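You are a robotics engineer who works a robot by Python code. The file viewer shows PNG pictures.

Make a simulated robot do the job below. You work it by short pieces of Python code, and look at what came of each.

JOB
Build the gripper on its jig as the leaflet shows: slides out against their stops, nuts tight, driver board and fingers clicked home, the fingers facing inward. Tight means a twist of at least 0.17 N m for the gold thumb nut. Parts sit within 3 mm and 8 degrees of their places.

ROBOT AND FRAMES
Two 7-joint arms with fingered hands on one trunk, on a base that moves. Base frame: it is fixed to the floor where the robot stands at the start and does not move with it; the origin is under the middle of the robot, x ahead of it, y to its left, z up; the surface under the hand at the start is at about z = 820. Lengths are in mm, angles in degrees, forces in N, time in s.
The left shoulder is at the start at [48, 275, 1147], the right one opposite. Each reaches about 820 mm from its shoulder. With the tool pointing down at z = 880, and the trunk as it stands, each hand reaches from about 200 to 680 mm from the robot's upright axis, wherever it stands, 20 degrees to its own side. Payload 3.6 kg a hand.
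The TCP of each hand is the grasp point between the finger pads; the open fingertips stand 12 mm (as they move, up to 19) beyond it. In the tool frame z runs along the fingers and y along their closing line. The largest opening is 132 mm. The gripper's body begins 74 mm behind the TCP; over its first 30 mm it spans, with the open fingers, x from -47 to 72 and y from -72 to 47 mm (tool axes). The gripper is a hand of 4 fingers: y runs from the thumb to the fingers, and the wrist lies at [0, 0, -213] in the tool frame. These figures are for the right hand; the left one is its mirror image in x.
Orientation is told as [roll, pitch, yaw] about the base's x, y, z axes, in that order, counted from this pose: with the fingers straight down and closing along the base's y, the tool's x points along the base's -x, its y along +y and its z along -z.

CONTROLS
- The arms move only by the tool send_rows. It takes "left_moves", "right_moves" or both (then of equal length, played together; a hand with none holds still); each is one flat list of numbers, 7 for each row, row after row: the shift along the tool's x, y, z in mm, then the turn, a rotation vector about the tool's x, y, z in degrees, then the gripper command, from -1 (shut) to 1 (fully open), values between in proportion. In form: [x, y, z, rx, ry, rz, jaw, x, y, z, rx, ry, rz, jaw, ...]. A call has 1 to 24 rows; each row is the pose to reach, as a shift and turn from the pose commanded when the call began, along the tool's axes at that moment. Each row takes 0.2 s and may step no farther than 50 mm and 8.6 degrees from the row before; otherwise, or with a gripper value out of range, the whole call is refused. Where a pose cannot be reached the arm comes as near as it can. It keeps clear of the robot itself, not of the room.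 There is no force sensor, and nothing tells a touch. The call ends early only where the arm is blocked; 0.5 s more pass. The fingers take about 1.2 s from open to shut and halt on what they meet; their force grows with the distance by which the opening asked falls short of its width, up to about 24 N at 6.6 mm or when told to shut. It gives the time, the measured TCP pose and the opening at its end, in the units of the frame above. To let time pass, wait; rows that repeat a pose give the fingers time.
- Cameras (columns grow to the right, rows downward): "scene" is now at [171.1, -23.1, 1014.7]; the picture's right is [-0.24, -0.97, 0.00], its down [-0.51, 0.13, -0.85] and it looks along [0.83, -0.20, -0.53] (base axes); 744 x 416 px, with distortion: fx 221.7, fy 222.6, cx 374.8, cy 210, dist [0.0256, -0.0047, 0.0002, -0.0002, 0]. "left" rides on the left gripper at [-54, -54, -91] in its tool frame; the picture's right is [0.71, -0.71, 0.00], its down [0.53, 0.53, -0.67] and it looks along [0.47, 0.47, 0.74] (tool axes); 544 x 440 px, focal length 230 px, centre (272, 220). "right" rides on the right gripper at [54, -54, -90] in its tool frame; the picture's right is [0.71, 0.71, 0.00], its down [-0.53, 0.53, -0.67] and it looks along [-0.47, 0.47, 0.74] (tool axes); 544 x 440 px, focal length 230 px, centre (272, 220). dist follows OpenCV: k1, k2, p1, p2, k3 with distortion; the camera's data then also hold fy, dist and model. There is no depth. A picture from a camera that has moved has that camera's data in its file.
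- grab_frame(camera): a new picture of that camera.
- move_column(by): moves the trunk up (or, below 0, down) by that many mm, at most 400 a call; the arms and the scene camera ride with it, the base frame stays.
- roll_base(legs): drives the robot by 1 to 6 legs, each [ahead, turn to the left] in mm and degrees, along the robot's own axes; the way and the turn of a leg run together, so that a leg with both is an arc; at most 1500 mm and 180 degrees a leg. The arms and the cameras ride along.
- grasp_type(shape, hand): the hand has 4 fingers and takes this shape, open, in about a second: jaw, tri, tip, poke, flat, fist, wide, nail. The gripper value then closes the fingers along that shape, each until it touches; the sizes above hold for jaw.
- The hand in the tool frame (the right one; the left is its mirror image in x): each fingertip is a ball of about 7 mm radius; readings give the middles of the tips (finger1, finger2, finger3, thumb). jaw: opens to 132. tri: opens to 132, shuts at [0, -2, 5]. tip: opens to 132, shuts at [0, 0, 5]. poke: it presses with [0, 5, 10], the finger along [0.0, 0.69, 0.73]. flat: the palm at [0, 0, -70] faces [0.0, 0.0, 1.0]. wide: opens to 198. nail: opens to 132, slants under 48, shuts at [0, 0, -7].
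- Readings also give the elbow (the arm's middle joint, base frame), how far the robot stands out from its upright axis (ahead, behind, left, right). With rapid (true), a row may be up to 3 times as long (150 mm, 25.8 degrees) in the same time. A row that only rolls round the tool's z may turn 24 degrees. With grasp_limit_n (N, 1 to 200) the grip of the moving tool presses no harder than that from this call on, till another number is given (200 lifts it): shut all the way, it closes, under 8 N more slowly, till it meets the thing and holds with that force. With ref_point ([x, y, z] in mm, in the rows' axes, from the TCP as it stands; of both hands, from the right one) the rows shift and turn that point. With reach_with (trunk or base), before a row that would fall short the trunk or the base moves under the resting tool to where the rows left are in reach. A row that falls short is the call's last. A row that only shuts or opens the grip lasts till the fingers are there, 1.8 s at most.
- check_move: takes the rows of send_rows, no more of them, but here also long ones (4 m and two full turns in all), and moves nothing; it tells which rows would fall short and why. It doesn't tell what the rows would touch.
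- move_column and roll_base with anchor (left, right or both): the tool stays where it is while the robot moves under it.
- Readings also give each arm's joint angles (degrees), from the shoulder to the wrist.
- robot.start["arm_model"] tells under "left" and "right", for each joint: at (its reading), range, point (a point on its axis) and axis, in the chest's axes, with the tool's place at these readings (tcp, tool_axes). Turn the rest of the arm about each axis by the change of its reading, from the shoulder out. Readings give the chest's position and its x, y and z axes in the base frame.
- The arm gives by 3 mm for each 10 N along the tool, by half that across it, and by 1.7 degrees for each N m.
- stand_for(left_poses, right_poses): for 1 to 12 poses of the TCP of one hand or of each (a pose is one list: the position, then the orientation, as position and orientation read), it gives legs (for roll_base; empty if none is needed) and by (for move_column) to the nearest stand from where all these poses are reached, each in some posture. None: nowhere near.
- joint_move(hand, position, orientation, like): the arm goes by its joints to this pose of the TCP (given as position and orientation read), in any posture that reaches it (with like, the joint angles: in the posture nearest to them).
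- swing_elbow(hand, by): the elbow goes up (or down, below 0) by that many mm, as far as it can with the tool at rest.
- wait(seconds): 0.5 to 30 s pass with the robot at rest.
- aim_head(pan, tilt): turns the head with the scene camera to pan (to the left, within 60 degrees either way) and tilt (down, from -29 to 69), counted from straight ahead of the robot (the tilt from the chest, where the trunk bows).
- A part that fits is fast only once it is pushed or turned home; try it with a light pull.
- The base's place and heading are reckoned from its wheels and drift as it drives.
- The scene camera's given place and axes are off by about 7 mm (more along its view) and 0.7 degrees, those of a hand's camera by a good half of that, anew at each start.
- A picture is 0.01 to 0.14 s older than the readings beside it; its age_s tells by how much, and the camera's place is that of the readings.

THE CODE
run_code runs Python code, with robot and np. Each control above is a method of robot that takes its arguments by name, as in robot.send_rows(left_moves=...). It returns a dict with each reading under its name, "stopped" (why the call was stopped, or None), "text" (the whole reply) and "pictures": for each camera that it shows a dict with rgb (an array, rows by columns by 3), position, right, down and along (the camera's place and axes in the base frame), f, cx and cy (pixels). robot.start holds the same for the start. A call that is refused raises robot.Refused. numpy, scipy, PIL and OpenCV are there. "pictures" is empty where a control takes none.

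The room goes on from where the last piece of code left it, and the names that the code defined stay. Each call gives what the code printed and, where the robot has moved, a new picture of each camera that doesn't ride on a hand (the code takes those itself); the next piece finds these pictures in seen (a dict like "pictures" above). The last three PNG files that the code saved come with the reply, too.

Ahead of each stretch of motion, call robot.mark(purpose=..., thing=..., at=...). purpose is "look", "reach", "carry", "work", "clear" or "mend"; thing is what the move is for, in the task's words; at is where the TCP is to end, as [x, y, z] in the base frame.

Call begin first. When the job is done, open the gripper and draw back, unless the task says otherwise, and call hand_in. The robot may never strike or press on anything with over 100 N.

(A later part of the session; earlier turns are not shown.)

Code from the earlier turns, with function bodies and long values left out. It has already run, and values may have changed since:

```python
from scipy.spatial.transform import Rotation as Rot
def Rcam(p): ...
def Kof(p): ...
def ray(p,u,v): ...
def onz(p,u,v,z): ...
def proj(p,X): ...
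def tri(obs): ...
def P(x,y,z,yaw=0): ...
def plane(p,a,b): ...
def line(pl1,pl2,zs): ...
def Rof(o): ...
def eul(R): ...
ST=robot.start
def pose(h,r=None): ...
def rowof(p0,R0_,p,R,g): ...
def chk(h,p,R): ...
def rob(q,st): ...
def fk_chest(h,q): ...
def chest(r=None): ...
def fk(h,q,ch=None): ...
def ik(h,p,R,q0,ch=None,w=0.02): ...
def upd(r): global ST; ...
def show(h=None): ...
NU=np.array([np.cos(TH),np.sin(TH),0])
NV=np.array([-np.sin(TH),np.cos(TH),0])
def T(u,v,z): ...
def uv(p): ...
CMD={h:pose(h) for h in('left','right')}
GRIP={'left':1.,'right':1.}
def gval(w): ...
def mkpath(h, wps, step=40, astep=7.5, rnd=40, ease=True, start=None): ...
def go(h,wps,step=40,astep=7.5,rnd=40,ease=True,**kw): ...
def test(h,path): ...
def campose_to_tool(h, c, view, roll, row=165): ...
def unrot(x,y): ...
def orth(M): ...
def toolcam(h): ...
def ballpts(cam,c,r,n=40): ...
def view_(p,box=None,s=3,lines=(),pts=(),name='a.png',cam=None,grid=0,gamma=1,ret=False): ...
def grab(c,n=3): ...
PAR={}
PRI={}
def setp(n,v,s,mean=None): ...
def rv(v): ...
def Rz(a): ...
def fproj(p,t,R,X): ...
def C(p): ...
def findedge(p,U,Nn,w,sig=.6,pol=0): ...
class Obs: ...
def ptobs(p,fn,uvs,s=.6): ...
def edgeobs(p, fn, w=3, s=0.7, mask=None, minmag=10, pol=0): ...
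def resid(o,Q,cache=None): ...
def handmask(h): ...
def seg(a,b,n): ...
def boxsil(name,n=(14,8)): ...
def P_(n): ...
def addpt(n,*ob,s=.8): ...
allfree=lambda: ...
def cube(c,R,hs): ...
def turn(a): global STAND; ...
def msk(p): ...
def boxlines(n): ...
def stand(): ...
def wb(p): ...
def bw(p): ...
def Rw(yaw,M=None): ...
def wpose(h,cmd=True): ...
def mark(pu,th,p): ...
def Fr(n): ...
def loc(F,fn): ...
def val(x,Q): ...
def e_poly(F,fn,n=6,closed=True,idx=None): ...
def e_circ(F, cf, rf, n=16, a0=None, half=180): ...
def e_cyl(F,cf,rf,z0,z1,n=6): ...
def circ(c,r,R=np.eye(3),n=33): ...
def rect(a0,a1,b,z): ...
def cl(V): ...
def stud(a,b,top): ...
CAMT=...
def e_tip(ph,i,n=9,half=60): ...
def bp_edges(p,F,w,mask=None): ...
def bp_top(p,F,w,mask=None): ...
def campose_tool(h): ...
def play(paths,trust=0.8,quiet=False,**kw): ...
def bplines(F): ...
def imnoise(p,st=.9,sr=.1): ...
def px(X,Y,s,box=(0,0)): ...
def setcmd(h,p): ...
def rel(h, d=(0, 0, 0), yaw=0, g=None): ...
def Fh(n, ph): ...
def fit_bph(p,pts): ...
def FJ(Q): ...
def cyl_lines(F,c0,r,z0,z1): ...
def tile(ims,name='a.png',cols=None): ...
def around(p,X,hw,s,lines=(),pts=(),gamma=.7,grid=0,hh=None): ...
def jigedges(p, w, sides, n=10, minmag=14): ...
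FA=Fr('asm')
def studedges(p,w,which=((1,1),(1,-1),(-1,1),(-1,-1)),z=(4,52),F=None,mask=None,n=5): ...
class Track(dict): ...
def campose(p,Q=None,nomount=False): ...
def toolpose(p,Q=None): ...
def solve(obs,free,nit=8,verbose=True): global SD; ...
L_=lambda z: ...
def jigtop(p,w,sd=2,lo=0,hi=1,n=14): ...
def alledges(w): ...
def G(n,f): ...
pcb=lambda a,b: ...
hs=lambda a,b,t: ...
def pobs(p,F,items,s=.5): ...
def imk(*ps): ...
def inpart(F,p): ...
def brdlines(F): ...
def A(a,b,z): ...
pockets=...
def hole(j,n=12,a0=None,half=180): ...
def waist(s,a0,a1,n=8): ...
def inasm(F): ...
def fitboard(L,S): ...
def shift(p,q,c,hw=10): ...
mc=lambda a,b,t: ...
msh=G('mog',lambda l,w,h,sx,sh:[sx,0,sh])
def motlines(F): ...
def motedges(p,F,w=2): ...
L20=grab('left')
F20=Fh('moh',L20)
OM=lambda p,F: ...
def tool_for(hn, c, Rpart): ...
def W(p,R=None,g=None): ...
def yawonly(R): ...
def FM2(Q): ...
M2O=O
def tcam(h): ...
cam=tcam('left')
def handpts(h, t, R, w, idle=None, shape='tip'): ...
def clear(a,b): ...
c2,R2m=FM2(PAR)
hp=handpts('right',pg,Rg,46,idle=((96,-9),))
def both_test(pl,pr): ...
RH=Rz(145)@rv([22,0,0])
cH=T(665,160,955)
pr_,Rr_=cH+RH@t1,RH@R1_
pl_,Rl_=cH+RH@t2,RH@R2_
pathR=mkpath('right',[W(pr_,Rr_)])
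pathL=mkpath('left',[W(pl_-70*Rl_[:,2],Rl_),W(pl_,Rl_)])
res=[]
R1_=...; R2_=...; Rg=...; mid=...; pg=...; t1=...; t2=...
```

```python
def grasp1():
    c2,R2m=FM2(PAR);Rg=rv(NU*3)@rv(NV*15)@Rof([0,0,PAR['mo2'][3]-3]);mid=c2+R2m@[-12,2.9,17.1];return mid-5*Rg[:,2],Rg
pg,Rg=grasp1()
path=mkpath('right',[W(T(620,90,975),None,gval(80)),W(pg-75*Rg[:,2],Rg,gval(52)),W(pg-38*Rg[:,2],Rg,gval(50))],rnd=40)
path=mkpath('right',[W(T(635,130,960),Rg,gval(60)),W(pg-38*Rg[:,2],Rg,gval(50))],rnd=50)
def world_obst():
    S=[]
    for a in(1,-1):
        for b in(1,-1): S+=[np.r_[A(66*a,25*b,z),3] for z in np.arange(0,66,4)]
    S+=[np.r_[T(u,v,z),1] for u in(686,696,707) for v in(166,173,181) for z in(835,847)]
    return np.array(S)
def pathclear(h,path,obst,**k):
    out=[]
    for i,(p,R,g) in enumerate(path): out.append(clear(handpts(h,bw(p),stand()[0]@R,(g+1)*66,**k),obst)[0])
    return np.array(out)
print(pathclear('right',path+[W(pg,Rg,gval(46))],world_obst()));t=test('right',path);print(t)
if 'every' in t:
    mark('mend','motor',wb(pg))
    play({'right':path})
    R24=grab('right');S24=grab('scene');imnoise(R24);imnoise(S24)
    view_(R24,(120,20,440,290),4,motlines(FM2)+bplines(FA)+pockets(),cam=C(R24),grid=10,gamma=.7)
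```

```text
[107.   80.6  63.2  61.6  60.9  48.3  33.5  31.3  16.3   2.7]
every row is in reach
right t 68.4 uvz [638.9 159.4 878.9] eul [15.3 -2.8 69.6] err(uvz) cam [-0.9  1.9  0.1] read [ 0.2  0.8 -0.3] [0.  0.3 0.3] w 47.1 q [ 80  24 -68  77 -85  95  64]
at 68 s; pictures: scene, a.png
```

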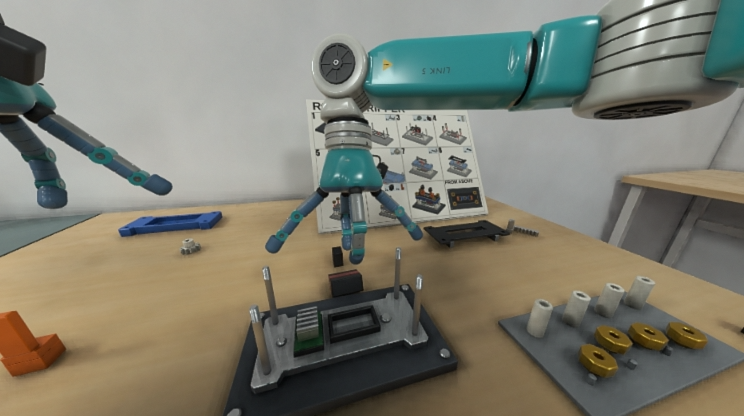

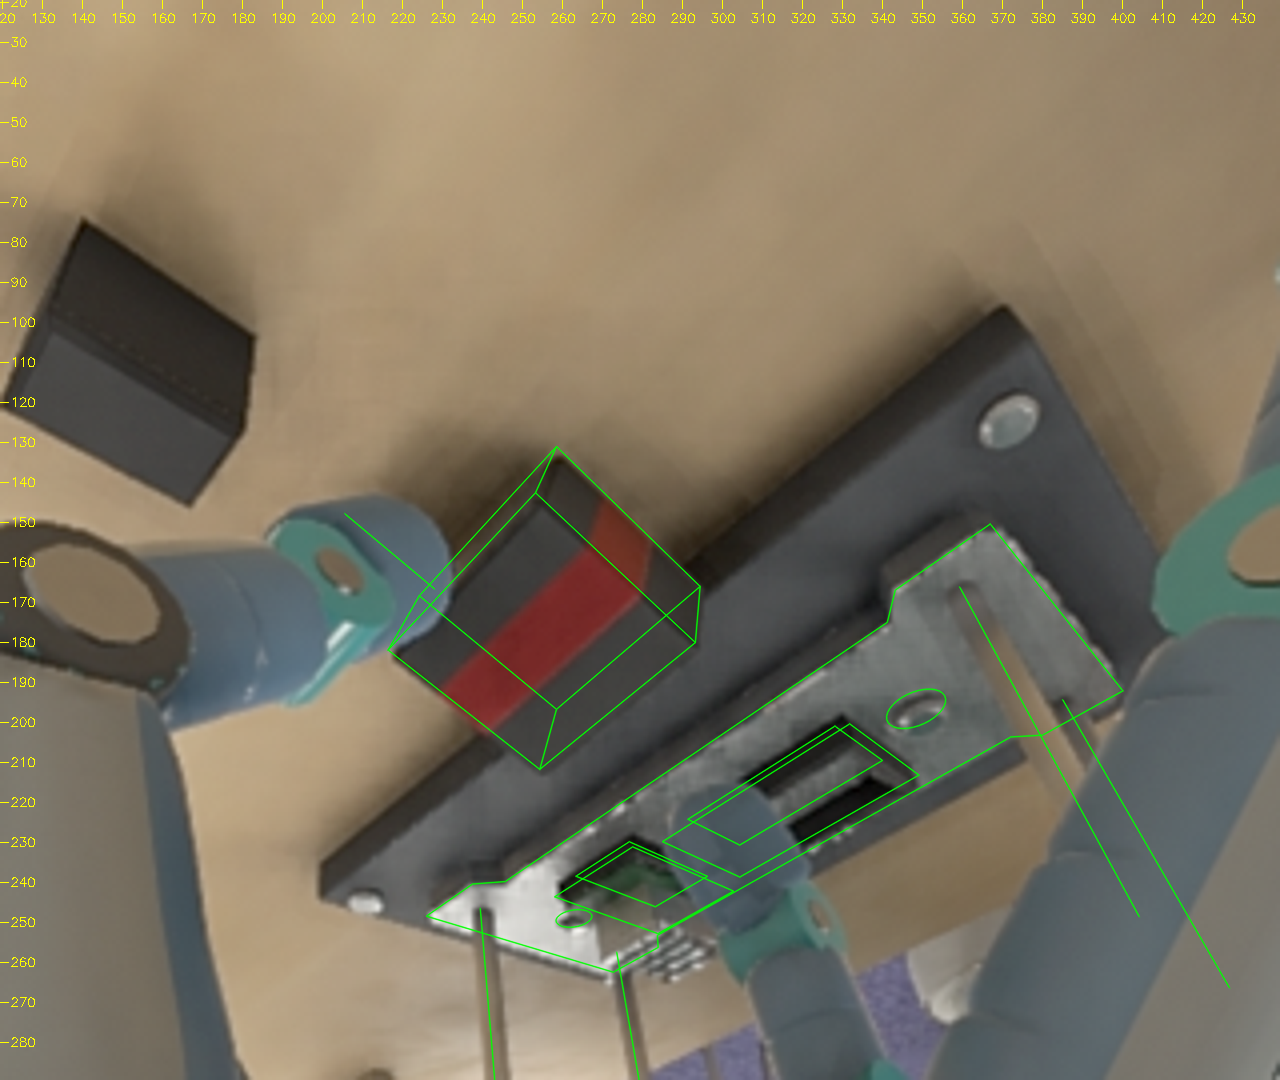

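```python
b=(120,20)
O=pobs(R24,FM2,[(mc(-1,-1,1),px(557,453,4,b)),(mc(-1,-1,0),px(698,590,4,b)),(mc(1,1,1),px(392,651,4,b)),(mc(1,1,0),px(540,768,4,b))],.7)+[ptobs(R24,P_('sBR'),[px(1009,421,4,b)],.8),ptobs(R24,P_('sBL'),[px(365,904,4,b)],.8)]
E=jigedges(R24,3,[(0,0,.25),(0,.7,1),(3,.7,1)])+studedges(R24,3,((1,-1),),z=(3,35))
solve(O+E+M2O,['mo2']+imk(R24));print(PAR[imk(R24)[0]])
def aim(h,p,pt,Rt=None):
    # commanded pose that should bring the tool, as measured in picture p, to the world pose (pt,Rt)
    t,R=toolpose(p);Z=stand()[0];pc,Rc=CMD[h]
    return pc+Z.T@(np.array(pt)-t),(Rc if Rt is None else Z.T@Rt@R.T@Z@Rc)
pg,Rg=grasp1();pc,Rc=aim('right',R24,pg,Rg)
path=mkpath('right',[(pc-14*Rc[:,2],Rc),(pc,)],step=12,rnd=6)
play({'right':path+[(pc,Rc,-1)]},grasp_limit_n=14,trust=0)
play({'right':[rel('right',T(.25*z,0,z)) for z in(3,10,22,30)]},trust=0)
R25=grab('right');imnoise(R25);print(ST['right_fingertips'])
def Ft(n,ph):
    def F(Q): t,R=toolpose(ph,Q);v=Q[n];return t+R@v[:3],R@rv(v[3:])@HR[n]
    return F
c2,R2m=FM2(PAR);HR={'mr':Rg.T@R2m};setp('mr',np.r_[Rg.T@(c2-pg),0,0,0],[3,3,3,6,6,6])
view_(R25,(180,110,360,290),6,motlines(Ft('mr',R25)),cam=C(R25),grid=10,gamma=.7)
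```

```text
mo2 [633.29 -48.47 840.39  72.22 111.39  -0.03] +- [0.25 0.28 0.33 0.6  0.92 0.74]
[ 0.94 -0.9  -0.35 -0.07 -0.02 -0.04]
right t 71.2 uvz [630.3 159.9 840.2] eul [15.2 -2.7 68.9] err(uvz) cam [ 0.5  1.3 -1.8] read [ 1.2  1.1 -1.8] [-0.   0.4 -0.1] w 33.8 q [ 77  23 -71  78 -88  91  64]
right t 72.9 uvz [637.1 159.4 869.8] eul [15.2 -2.6 68.9] err(uvz) cam [-0.2  0.8 -2.2] read [ 1.  -0.4 -2. ] [-0.1  0.4 -0.2] w 33.8 q [ 79  24 -69  77 -86  94  64]
[[79.2, -0.5, 3.3], [0.1, 21.0, 2.6], [-79.2, 0.9, 2.9], [-0.1, -21.3, 4.3]]
at 73 s; pictures: scene, a.png
```

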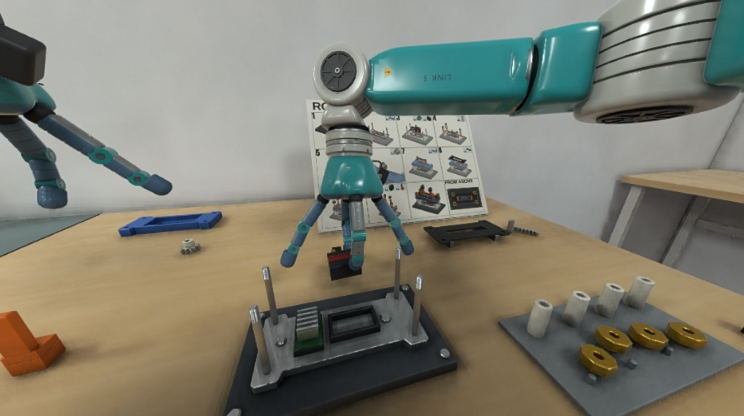

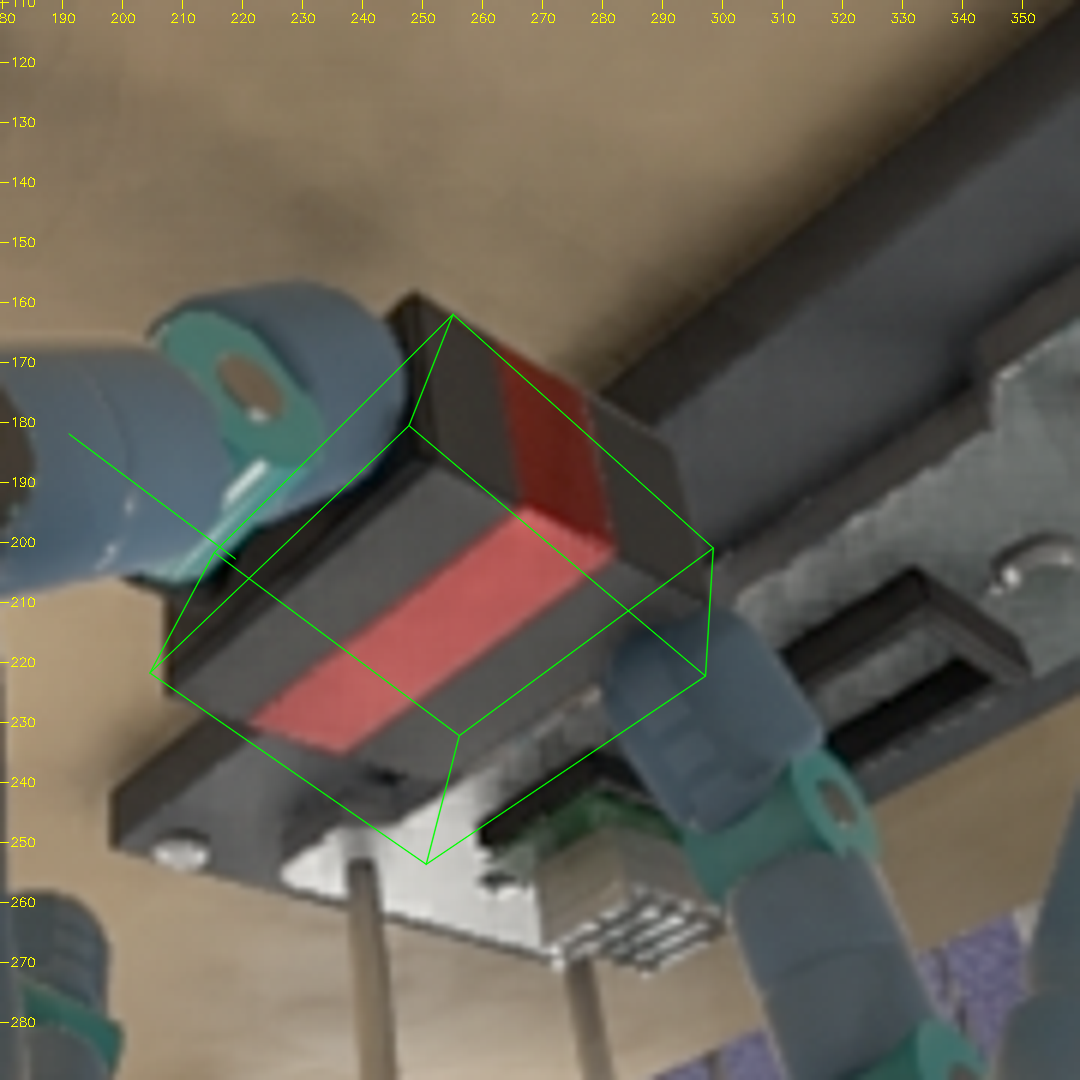

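```python
S25=grab('scene');imnoise(S25)
setp('band',[11,23.3],2);bd=lambda a,b,k:(lambda Q:[a*Q['mog'][0],b*Q['mog'][1],Q['band'][k]])
F25=Ft('mr',R25);PRI['mr']=(PAR['mr'].copy(),np.array([8,8,8,30,30,30.]))
def mr_obs(p,F): return pobs(p,F,[(mc(-1,-1,1),(248.7,158.3)),(mc(-1,-1,0),(291,183.5)),(mc(-1,1,1),(250.5,186)),(mc(1,1,1),(207,225)),(bd(-1,1,1),(267.3,194)),(bd(-1,1,0),(281.8,201)),(bd(1,1,1),(221,230)),(bd(1,1,0),(236.7,235)),(bd(-1,-1,1),(262,166)),(bd(-1,-1,0),(276.7,175))],.7)
O=mr_obs(R25,F25)+pobs(L20,F20,[(bd(-1,1,0),(260.6,160)),(bd(-1,1,1),(260.3,171))],.7)
for _ in range(3): solve(O,['mr','band'],verbose=_==2)
print([resid(o,PAR).round(1) for o in O])
c,R=F25(PAR);t,Rt=toolpose(R25);t1,R1_=R.T@(t-c),R.T@Rt
print('tool in motor',t1,R1_[:,2],'tips',[t1+R1_@x for x in np.array(ST['right_fingertips'])[[1,3]]],'motor up',uv(R[:,2]))
a=handpts('right',t1,R1_,30);res=[]
for t2y in(-3,0,4,8):
  for y2 in(-6,0,6):
    for z2 in(25,28):
        R2_=rv([0,t2y,0])@Rof([0,0,180+y2]);t2=np.array([12,0,z2])-5*R2_[:,2];res.append((clear(a,handpts('left',t2,R2_,30))[0],t2y,y2,z2))
print(sorted(res)[::-1][:10])
tile([around(S25,c+R@[0,0,17],30,10,motlines(F25)),around(R25,c+R@[0,0,17],60,5,motlines(F25))])
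```

```text
mr [-10.35  14.75  17.28  22.64   0.37  -0.44] +- [0.55 0.4  0.78 0.75 0.61 0.55]
band [13.27 24.47] +- [0.36 0.32]
[array([-0.8, -0.6]), array([0.3, 0.6]), array([1.3, 0. ]), array([-0.4,  0.1]), array([-0.4, -0.2]), array([0.4, 0.6]), array([ 0.5, -0.2]), array([ 0.1, -0.3]), array([-0.1,  0.2]), array([-0.5, -0. ]), array([-0.4, -0. ]), array([-0.7, -0.3])]
tool in motor [-11.92  11.69  18.56] [ 0.08 -0.96 -0.28] tips [array([-11.45,  15.08,  -2.32]), array([-11.87,   1.62,  37.81])] motor up [1.   0.02 0.02]
[(np.float64(10.9), 8, -6, 28), (np.float64(9.6), 4, 0, 28), (np.float64(8.9), 8, -6, 25), (np.float64(8.6), 4, 0, 25), (np.float64(8.4), 0, 0, 28), (np.float64(8.0), 8, 0, 28), (np.float64(7.2), 4, -6, 28), (np.float64(7.2), 0, 0, 25), (np.float64(6.8), 8, 0, 25), (np.float64(5.6), 4, -6, 25)]
at 73 s; pictures: a.png
```

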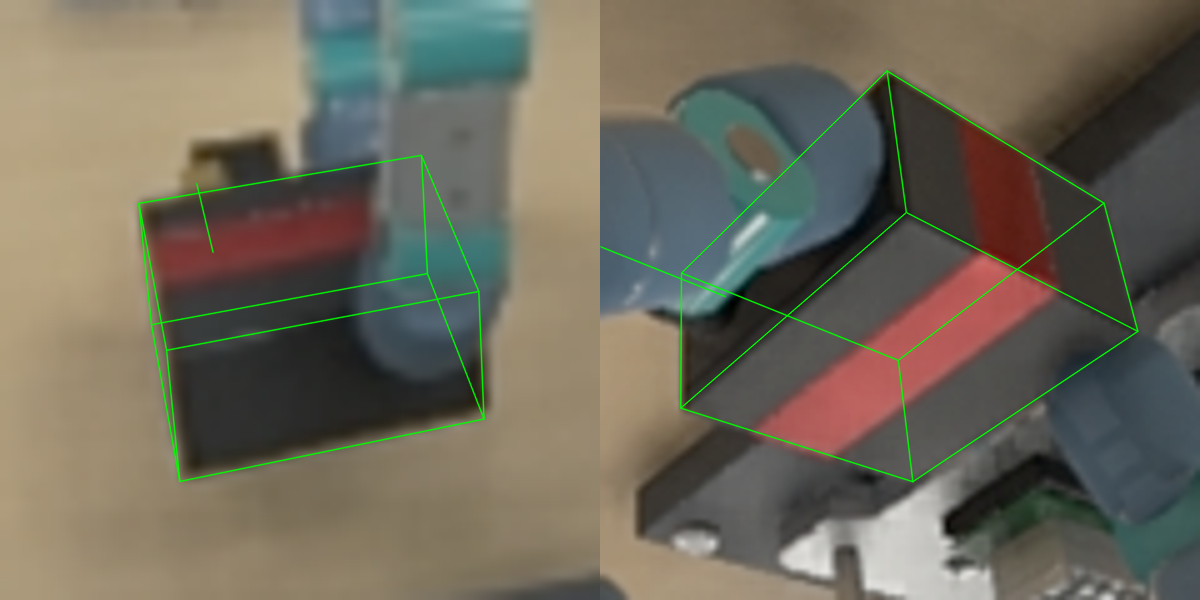

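```python
R2_=Rof([0,0,180]);t2=np.array([12,0,27.5])-5*R2_[:,2]
RH=Rz(148)@rv([12,0,0]);cH=T(680,170,925)
pr_,Rr_=cH+RH@t1,RH@R1_;pl_,Rl_=cH+RH@t2,RH@R2_
print('approach',[clear(a,handpts('left',t2+[0,0,z],R2_,32))[0] for z in(0,8,16,25,35,50,70)])
b_=handpts('left',t2,R2_,16);print('retreat',[clear(b_,handpts('right',t1-d*R1_[:,2],R1_,48))[0] for d in(0,8,16,25,35,50,70)])
p0,R0w=wpose('right')
pathR=mkpath('right',[W(p0+T(20,0,55),R0w),W(pr_,Rr_)],step=25,astep=6.5,rnd=30)
pathL=mkpath('left',[W(pl_-70*Rl_[:,2]+T(0,120,0),None,gval(50)),W(pl_-50*Rl_[:,2],Rl_,gval(34))],step=20,astep=5)
pathL=[(CMD['left'][0],CMD['left'][1],GRIP['left'])]*max(0,len(pathR)+3-len(pathL))+pathL
n=len(pathL);pR_=pathR+[pathR[-1]]*(n-len(pathR))
print(n,pathclear('right',pathR,world_obst()))
print([clear(handpts('left',bw(l[0]),l[1],(l[2]+1)*66),handpts('right',bw(r[0]),r[1],30))[0] for l,r in zip(pathL,pR_)])
t=both_test(pathL+[W(pl_,Rl_,0)],pathR);print(t[0])
```

```text
approach [np.float64(8.2), np.float64(9.9), np.float64(8.9), np.float64(8.5), np.float64(8.7), np.float64(11.2), np.float64(19.5)]
retreat [np.float64(8.2), np.float64(9.8), np.float64(9.5), np.float64(9.0), np.float64(9.2), np.float64(10.9), np.float64(18.8)]
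23 [39.5 52.3 65.2 66.7 68.3 69.5 68.5 67.8 66.4 65.6 65.6 66.3 67.8 70.1 72.9 74.8 76.2 69.3 62.3 59.1]
[np.float64(101.5), np.float64(83.3), np.float64(63.4), np.float64(53.6), np.float64(48.6), np.float64(47.3), np.float64(48.7), np.float64(50.6), np.float64(42.9), np.float64(43.8), np.float64(43.3), np.float64(39.2), np.float64(37.1), np.float64(34.5), np.float64(32.9), np.float64(33.2), np.float64(34.7), np.float64(36.7), np.float64(37.5), np.float64(29.3), np.float64(21.2), np.float64(13.9), np.float64(11.0)]
every row is in reach
at 73 s; pictures: scene
```

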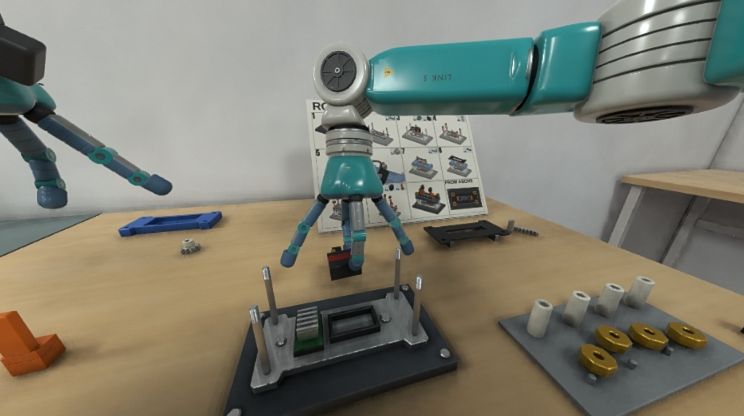

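```python
mark('mend','motor',wb(pl_))
play({'left':pathL,'right':pathR})
L26=grab('left');R26=grab('right');S26=grab('scene')
for p in(L26,R26,S26): imnoise(p)
F26=Ft('mr',R26);c,R=F26(PAR)
tile([around(L26,c+R@[0,0,25],70,6,motlines(F26),grid=10),around(R26,c+R@[0,0,17],70,6,motlines(F26),grid=10)])
```

```text
left t 78.0 uvz [ 672.5  190.  1003.4] eul [-11.8   0.1 -32. ] err(uvz) cam [ 0.7  0.7 -2.3] read [ 0.2  0.  -2.1] [0.3 0.  0. ] w 33.6 q [ 92  27 -63  81 -84  90 -25]
right t 78.0 uvz [690.5 159.  943.4] eul [-61.9  -2.8 151.6] err(uvz) cam [ 0.4 -1.1 -2.2] read [ 1.  -0.1 -1.2] [-0.1 -0.2  0.1] w 0.0 q [ 52  40 -43  95 -77  54 -41]
at 78 s; pictures: scene, a.png
```

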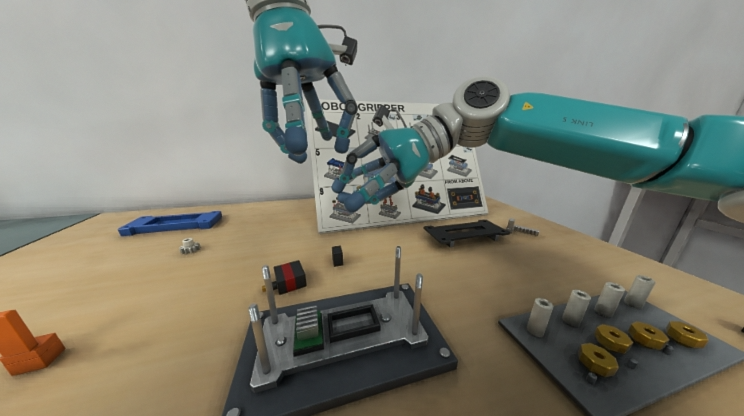

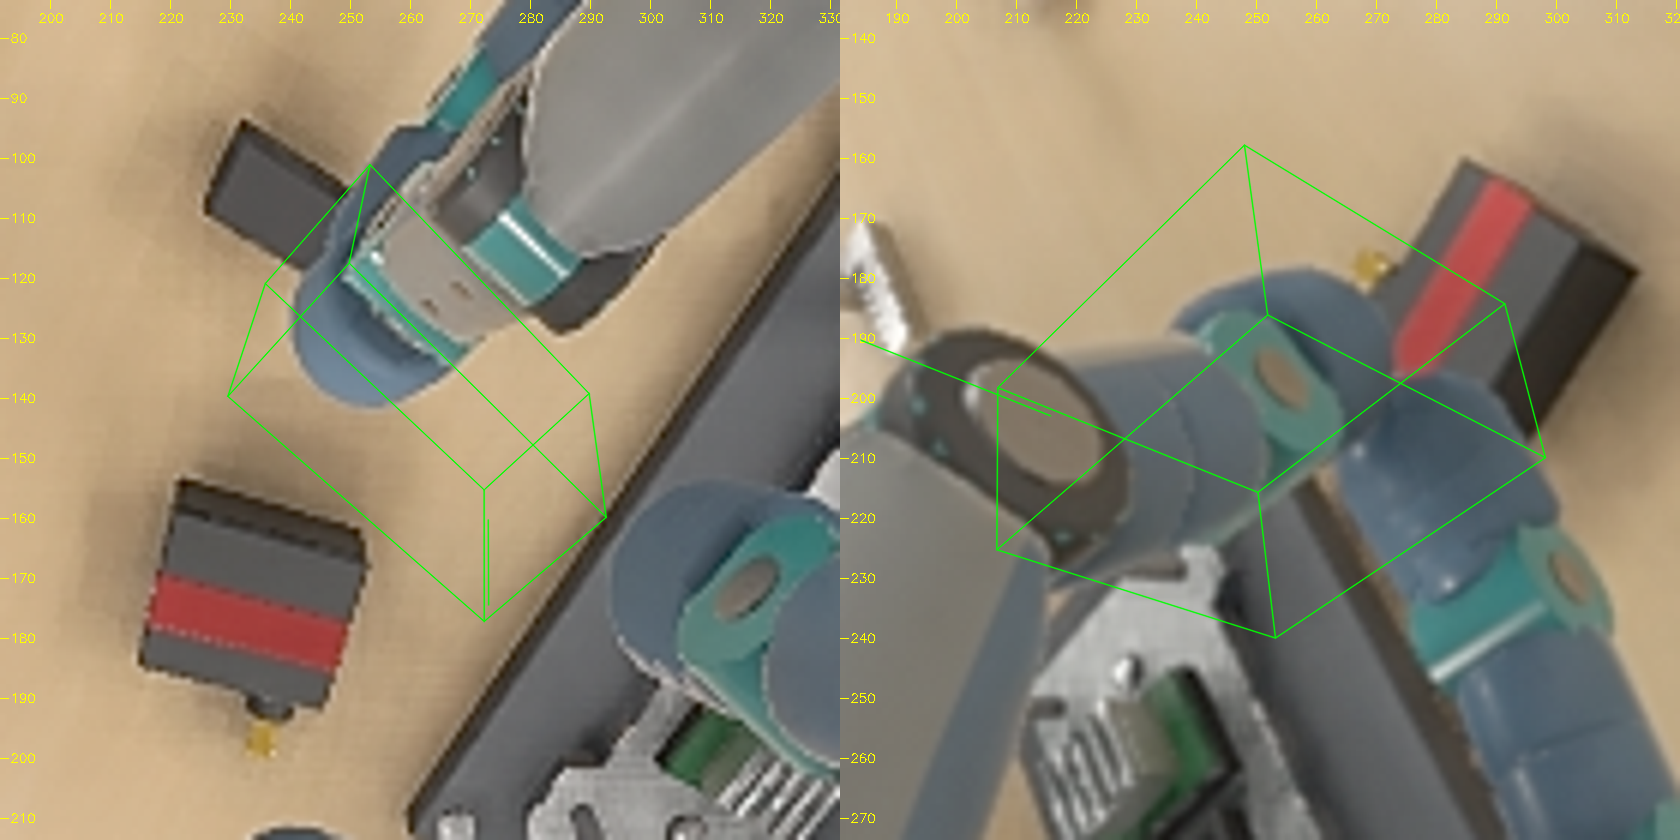

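```python
setp('mo2',np.r_[T(650,215,829.9),5,90,0],[30,30,.3,40,.3,.3])
bL=lambda X,Y:(191.5+X/6,73.5+Y/6);bR=lambda X,Y:(180.5+(X-840)/6,133.5+Y/6)
best=None
for sy in(1,-1):
    setp('mo2',np.r_[T(650,215,829.9),185 if sy==1 else 5,90*sy,0],[30,30,.3,60,.3,.3])
    for sx in(1,-1):
        O=pobs(L26,FM2,[(mc(sx,sy,1),bL(322,708)),(mc(-sx,sy,1),bL(139,664)),(mc(-sx,sy,0),bL(174,511)),(mc(sx,sy,0),bL(365,562)),(mc(-sx,-sy,0),bL(180,478)),(msh,bL(262,752))],.7)
        O+=pobs(R26,FM2,[(mc(sx,sy,1),bR(1464,158)),(mc(sx,sy,0),bR(1583,240)),(mc(sx,-sy,0),bR(1639,271))],.7)
        sv=PAR['mo2'].copy()
        for _ in range(3): solve(O,['mo2'],verbose=False)
        e=np.sqrt(np.mean(np.concatenate([resid(o,PAR) for o in O])**2));print(sy,sx,PAR['mo2'],e)
        if best is None or e<best[0]: best=(e,PAR['mo2'].copy(),PRI['mo2'],O)
        PAR['mo2']=sv
_,PAR['mo2'],PRI['mo2'],M2O=best
c2,R2m=FM2(PAR);print(uv(c2),'x',uv(R2m[:,0]),'y',uv(R2m[:,1]),'z',uv(R2m[:,2]))
tile([around(S26,c2+R2m@[0,0,20],35,9,motlines(FM2)),around(L26,c2+R2m@[0,0,20],35,9,motlines(FM2))])
```

```text
1 1 [707.92 -16.09 829.87 174.17  90.03  -0.02] 14.50761357035205
1 -1 [705.46 -16.73 829.88 204.22  90.01  -0.02] 18.936929026087757
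-1 1 [705.58 -16.86 829.88  23.78 -90.01   0.01] 18.21462192780125
-1 -1 [707.93 -15.97 829.88  -6.02 -90.01   0.01] 14.98020421001723
[670.73 227.   829.87] x [-0.97 -0.24  0.  ] y [0. 0. 1.] z [-0.24  0.97 -0.  ]
at 78 s; pictures: a.png
```

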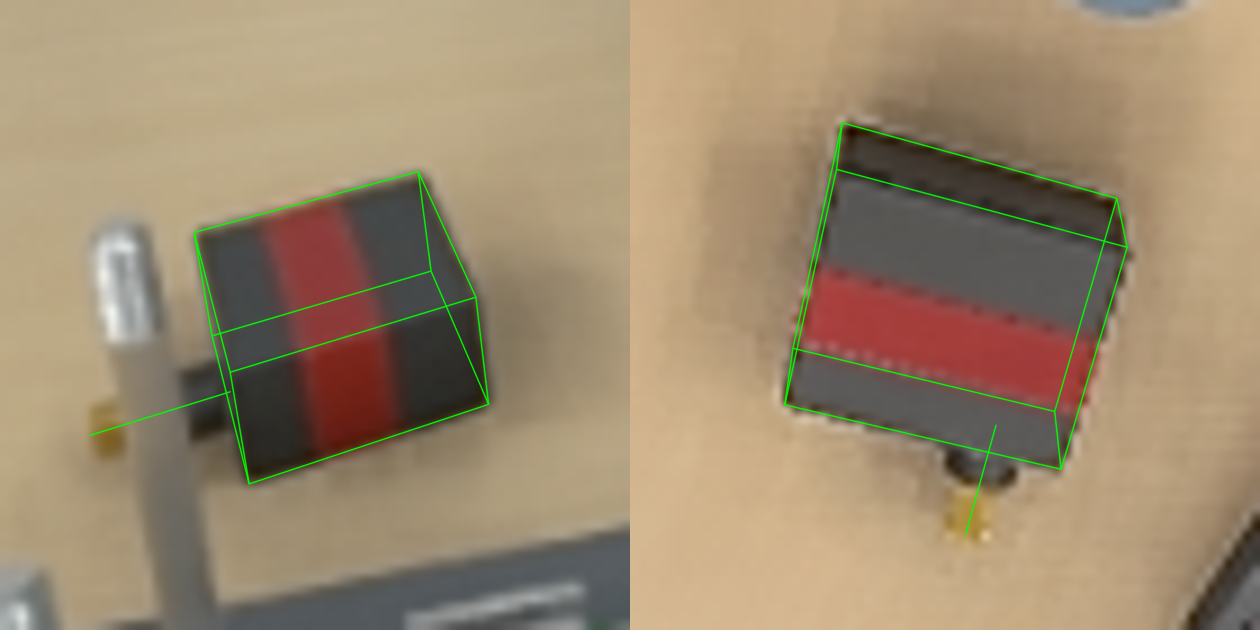

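```python
print(ST['right_fingertips'])
M2O=M2O[:6]+pobs(S26,FM2,[(mc(-1,1,1),proj(C(S26),loc(FM2,mc(-1,1,1))(PAR))[0]+[0,0])],1.)
def grasp1():
    c2,R2m=FM2(PAR);Rg=Rot.from_rotvec(R2m[:,2]*np.radians(4)).as_matrix()@Rof([0,0,PAR['mo2'][3]])
    mid=c2+R2m@[-11.5,0,17.1];mid[2]=820.2+8.8;return mid-5*Rg[:,2],Rg
pg,Rg=grasp1();print(uv(pg),uv(-Rg[:,2]))
def world_obst(extra=()):
    S=[]
    for a in(1,-1):
        for b in(1,-1): S+=[np.r_[A(66*a,25*b,z),3] for z in np.arange(0,66,4)]
    S+=[np.r_[T(u,v,z),1] for u in(686,696,707) for v in(166,173,181) for z in(835,847)]
    S+=[np.r_[A(a,b,-1),1] for a in np.arange(-52,53,4) for b in(-27,-20,27)]+[np.r_[A(a,b,4),1] for a in np.arange(20,47,4) for b in(-18,18)]
    S+=[np.r_[T(615,465,z),14] for z in(835,855,875)]
    return np.array(S+list(extra))
pathR=mkpath('right',[W(T(685,200,925),None,gval(30)),W(pg-55*Rg[:,2],Rg,gval(52)),W(pg-35*Rg[:,2],Rg,gval(52))],rnd=25,astep=7)
pathL=mkpath('left',[W(T(665,270,1040)),W(T(650,470,1010),Rof([0,0,-35]))],rnd=50)
pathR=[(CMD['right'][0],CMD['right'][1],-1)]*2+pathR
n=max(len(pathL),len(pathR));f=lambda P:P+[P[-1]]*(n-len(P))
print(pathclear('right',pathR+[W(pg,Rg,gval(50))],world_obst(),idle=((96,-9),)))
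print([float(clear(handpts('left',bw(l[0]),l[1],(l[2]+1)*66),handpts('right',bw(r[0]),r[1],30))[0]) for l,r in zip(f(pathL),f(pathR))])
print(both_test(pathL,pathR+[W(pg,Rg,0)])[0])
```

```text
[[96.1, 0.1, -8.4], [0.6, 6.5, 6.1], [-95.8, -0.3, -9.3], [-0.4, -3.6, 6.6]]
[678.03 246.48 833.99] [0.07 0.02 1.  ]
[58.4 58.4 61.6 42.1 38.5 35.3 32.4 29.8 27.5 25.3 23.3 21.3 19.6 17.9 16.7  3.1]
[25.4, 58.1, 79.3, 93.2, 113.7, 135.7, 152.0, 161.3, 157.6, 143.9, 132.1, 123.0, 114.6, 89.9, 90.9]
every row is in reach
at 78 s; pictures: scene
```

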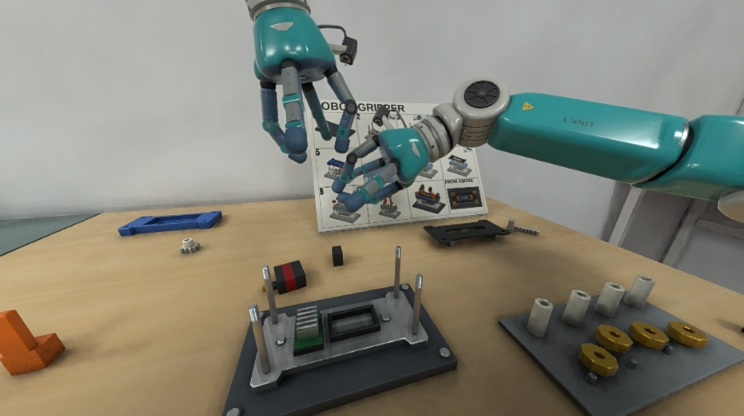

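```python
mark('mend','motor',wb(pg))
play({'left':pathL,'right':pathR})
R27=grab('right');S27=grab('scene');imnoise(R27);imnoise(S27)
view_(R27,(150,60,400,280),4.5,motlines(FM2)+boxlines('jig'),cam=C(R27),grid=10,gamma=.7)
```

```text
left t 81.6 uvz [ 649.   469.4 1010.2] eul [  0.1  -0.  -34.9] err(uvz) cam [-1.  -0.6  0.2] read [0.2 0.2 1. ] [ 0.1 -0.1  0.1] w 33.6 q [ 79  69 -58 111 -80  99 -40]
right t 81.6 uvz [679.4 246.4 867.5] eul [ -0.1  -4.1 173.9] err(uvz) cam [-1.  -0.6 -1.4] read [-0.7 -0.2 -2. ] [ 0.1  0.1 -0.2] w 51.5 q [ 89   7 -75  58 -92  88 -41]
at 82 s; pictures: scene, a.png
```

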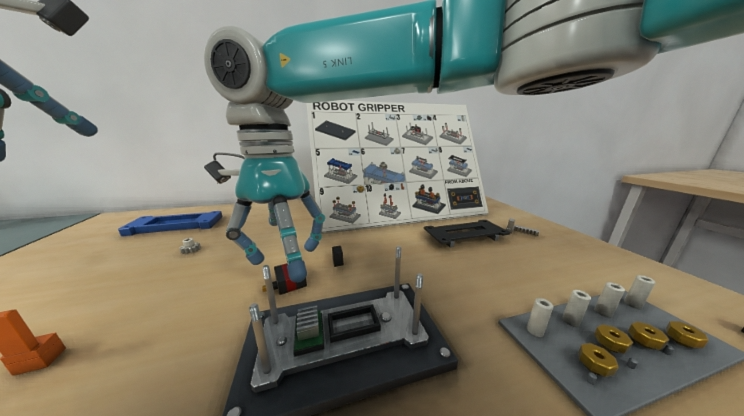

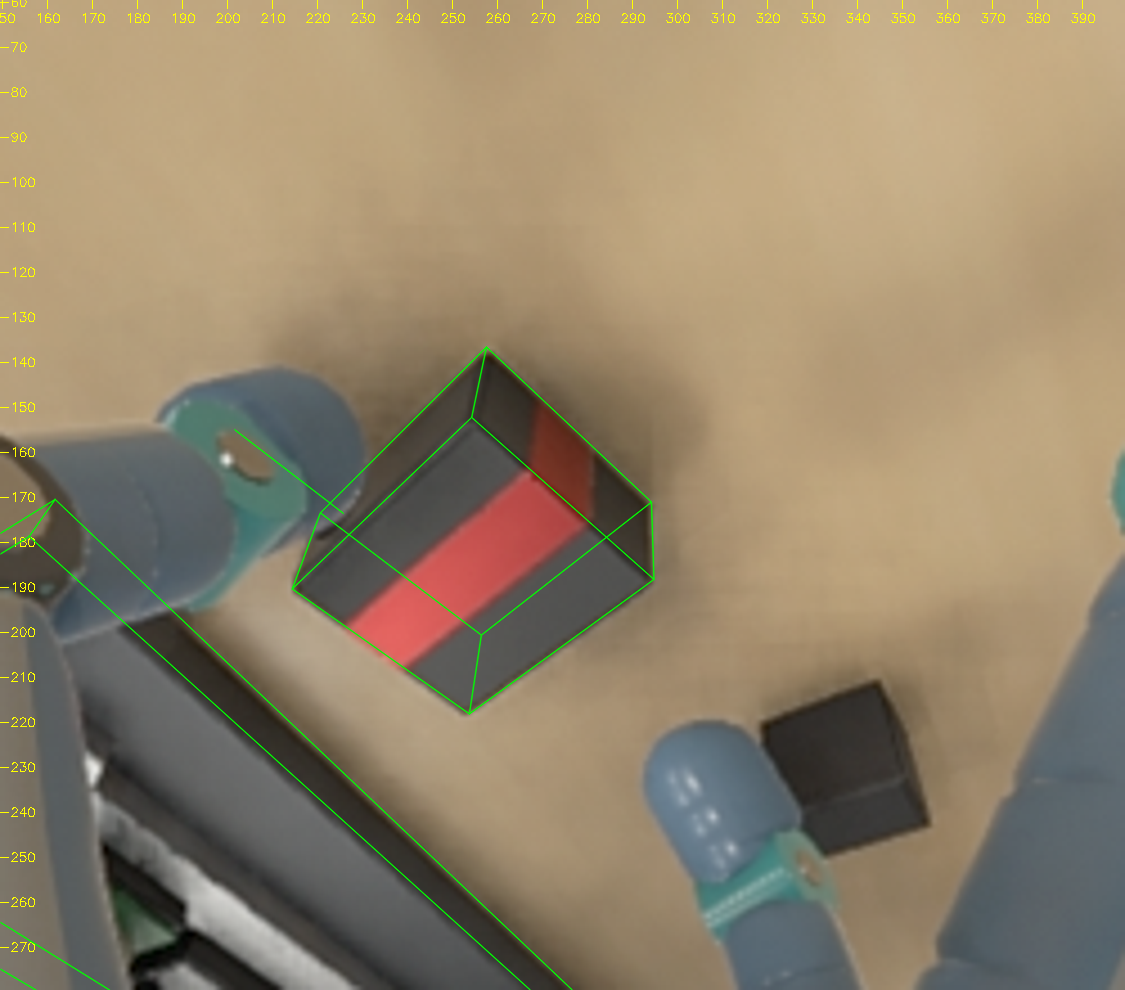

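```python
pc,Rc=aim('right',R27,pg+T(.5,0,0),Rg)
path=mkpath('right',[(pc,Rc,gval(48))],step=11)
play({'right':path+[(pc,Rc,-1)]},grasp_limit_n=14,trust=0)
play({'right':[rel('right',T(.3*z,0,z)) for z in(5,14,24,30)]},trust=0)
R28=grab('right');S28=grab('scene');imnoise(R28);imnoise(S28);print(ST['right_fingertips'])
c2,R2m=FM2(PAR);HR['mr']=Rg.T@R2m;setp('mr',np.r_[Rg.T@(c2-pg),0,0,0],[5,5,5,15,15,15])
view_(R28,(180,130,340,280),6,motlines(Ft('mr',R28)),cam=C(R28),grid=10,gamma=.7)
```

```text
right t 84.6 uvz [679.3 246.7 832.4] eul [  0.   -4.  174.3] err(uvz) cam [ 0.  -0.3 -2.5] read [ 0.5  0.3 -1.8] [ 0.   0.1 -0. ] w 32.9 q [ 86   5 -77  56 -94  85 -42]
right t 85.7 uvz [688.6 247.8 864. ] eul [ -0.   -3.9 174.2] err(uvz) cam [ 0.3  0.9 -0.9] read [ 0.8  1.2 -0.6] [ 0.1 -0.  -0.1] w 32.9 q [ 89   6 -75  54 -92  88 -44]
[[78.4, -0.3, 1.4], [-0.3, 23.0, 4.9], [-78.9, 0.4, 2.4], [0.0, -21.1, 5.4]]
at 86 s; pictures: scene, a.png
```

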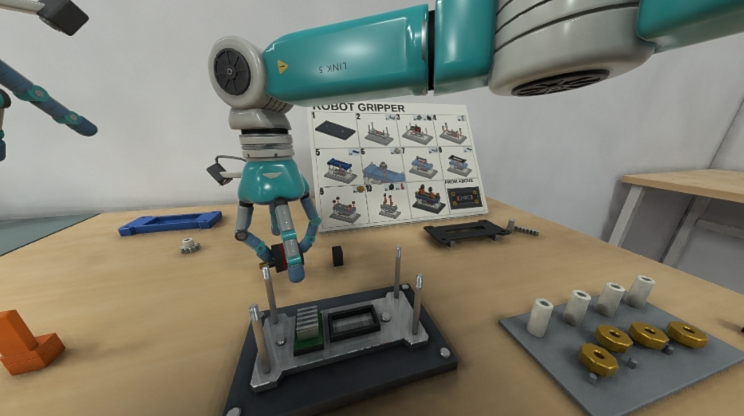

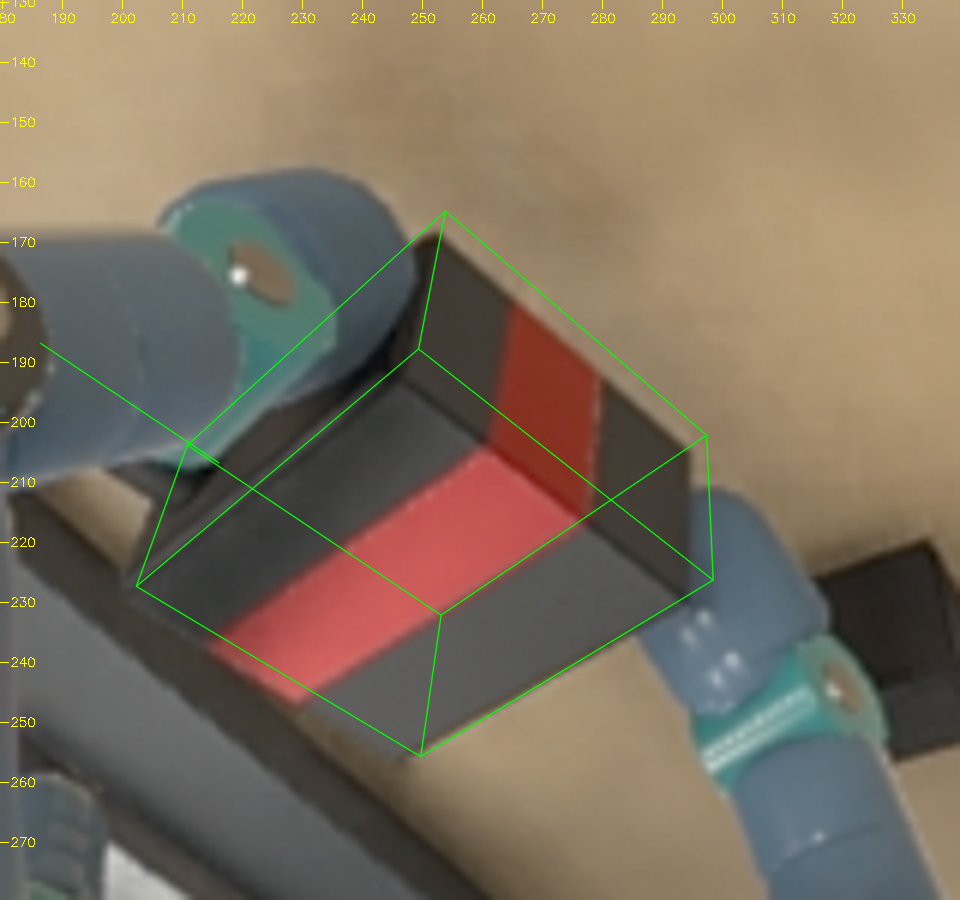

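```python
F28=Ft('mr',R28);b=(180,130)
O=pobs(R28,F28,[(k,px(*q,6,b)) for k,q in[(mc(-1,-1,1),(436,230)),(mc(-1,-1,0),(692,450)),(mc(-1,1,1),(397,378)),(mc(-1,1,0),(691,602)),(mc(1,1,1),(122,594)),(mc(1,1,0),(407,763)),(bd(-1,1,1),(486,444)),(bd(-1,1,0),(585,521)),(bd(1,1,1),(207,645)),(bd(1,1,0),(299,705)),(bd(-1,-1,1),(514,299)),(bd(-1,-1,0),(601,372))]],.7)
solve(O,['mr']);print([resid(o,PAR).round(1) for o in O]);MRO=O
c,R=F28(PAR);t,Rt=toolpose(R28);t1,R1_=R.T@(t-c),R.T@Rt
print('tool in motor',t1,R1_[:,2],'tips',[t1+R1_@x for x in np.array(ST['right_fingertips'])[[1,3]]])
a=handpts('right',t1,R1_,30,idle=((79,2),(96,-9)))
for x2,z2 in((12,27.5),(10,27.5),(10,26),(8,26)):
    R2_=Rof([0,0,180]);t2=np.array([x2,0,z2])-5*R2_[:,2];b_=handpts('left',t2,R2_,16)
    print(x2,z2,[float(clear(a,handpts('left',t2+[0,0,z],R2_,32))[0]) for z in(0,8,16,25,35,50)],[float(clear(b_,handpts('right',t1-d*R1_[:,2],R1_,48))[0]) for d in(0,8,16,25,35,50)])
```

```text
mr [-13.67  17.02   4.59  -0.19   2.14   0.22] +- [0.43 0.33 0.56 0.65 0.55 0.39]
[array([-0.8, -0.2]), array([0.2, 0.4]), array([-0.2, -0.7]), array([0. , 0.1]), array([-0.1, -0.1]), array([-0.6, -0.1]), array([0.5, 0.4]), array([0.3, 0.1]), array([0.4, 0.2]), array([ 0.6, -0.5]), array([-0.1,  0. ]), array([-0.2,  0.1])]
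tool in motor [-14.03   3.18  17.05] [ 0.11 -0.99  0.  ] tips [array([-13.28,  -1.76,  -5.93]), array([-13.38,  -2.1 ,  38.18])]
12 27.5 [7.7, 10.3, 10.2, 10.2, 11.9, 17.8] [5.4, 7.7, 9.1, 10.5, 11.8, 17.1]
10 27.5 [6.3, 8.3, 8.2, 8.3, 10.0, 16.2] [3.7, 7.4, 8.2, 8.5, 9.9, 15.3]
10 26 [5.7, 8.4, 8.1, 8.2, 9.5, 15.4] [3.0, 6.0, 7.2, 8.7, 9.7, 14.8]
8 26 [4.0, 6.5, 6.1, 6.2, 7.6, 13.8] [1.4, 5.4, 6.3, 6.7, 7.7, 13.1]
at 86 s; pictures: none, as the robot has not moved
```

```python
R2_=Rof([0,0,180]);t2=np.array([11.5,0,27.5])-5*R2_[:,2]
RH=Rz(160)@rv([25,0,0]);cH=T(685,250,890)
pr_,Rr_=cH+RH@t1,RH@R1_;pl_,Rl_=cH+RH@t2,RH@R2_
p0,R0w=wpose('right')
pathR=mkpath('right',[W(p0+T(3,0,22),R0w),W(pr_,Rr_)],step=15,astep=6,rnd=15)
pathL=mkpath('left',[W(pl_-110*Rl_[:,2]+T(0,40,0),Rl_,gval(36)),W(pl_-45*Rl_[:,2],Rl_,gval(34))],step=22,astep=5)
pathL=[(CMD['left'][0],CMD['left'][1],GRIP['left'])]*max(0,len(pathR)+3-len(pathL))+pathL
n=len(pathL);f=lambda P:P+[P[-1]]*(n-len(P))
cl_=[float(clear(handpts('left',bw(l[0]),l[1],(l[2]+1)*66),handpts('right',bw(r[0]),r[1],30))[0]) for l,r in zip(pathL,f(pathR))]
oc=pathclear('right',pathR,world_obst());print(oc,cl_)
t=both_test(pathL+[W(pl_,Rl_,0)],pathR)[0];print(t)
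if 'every' in t and min(cl_)>8 and oc.min()>8:
    mark('mend','motor',wb(pl_))
    play({'left':pathL,'right':pathR})
    L29=grab('left');R29=grab('right');S29=grab('scene')
    for p in(L29,R29,S29): imnoise(p)
    F29=Ft('mr',R29);c,R=F29(PAR)
    tile([around(L29,c+R@[0,0,25],70,6,motlines(F29),grid=10),around(R29,c+R@[0,0,17],70,6,motlines(F29),grid=10)])
```

```text
[21.8 22.6 22.4 22.2 21.9 21.6 21.3 20.9 20.6 20.4 20.3 20.2 20.3 20.4] [90.6, 89.2, 110.2, 119.9, 126.1, 132.0, 135.2, 136.1, 127.8, 114.1, 101.1, 88.4, 73.6, 55.3, 36.6, 20.3, 14.8]
every row is in reach
left t 89.5 uvz [674.4 283.1 960.3] eul [-24.9   0.2 -19.9] err(uvz) cam [0.9 0.3 0. ] read [-0.4 -0.4 -0. ] [0.2 0.2 0.1] w 33.7 q [ 75  48 -58 102 -86  76 -19]
right t 89.5 uvz [699.2 254.9 905.7] eul [-65.1  -2.4 165.6] err(uvz) cam [ 0.2  0.6 -1.1] read [ 1.2 -0.1  0.2] [-0.2  0.1 -0. ] w 32.9 q [ 58  21 -46  70 -70  61 -63]
at 90 s; pictures: scene, a.png
```

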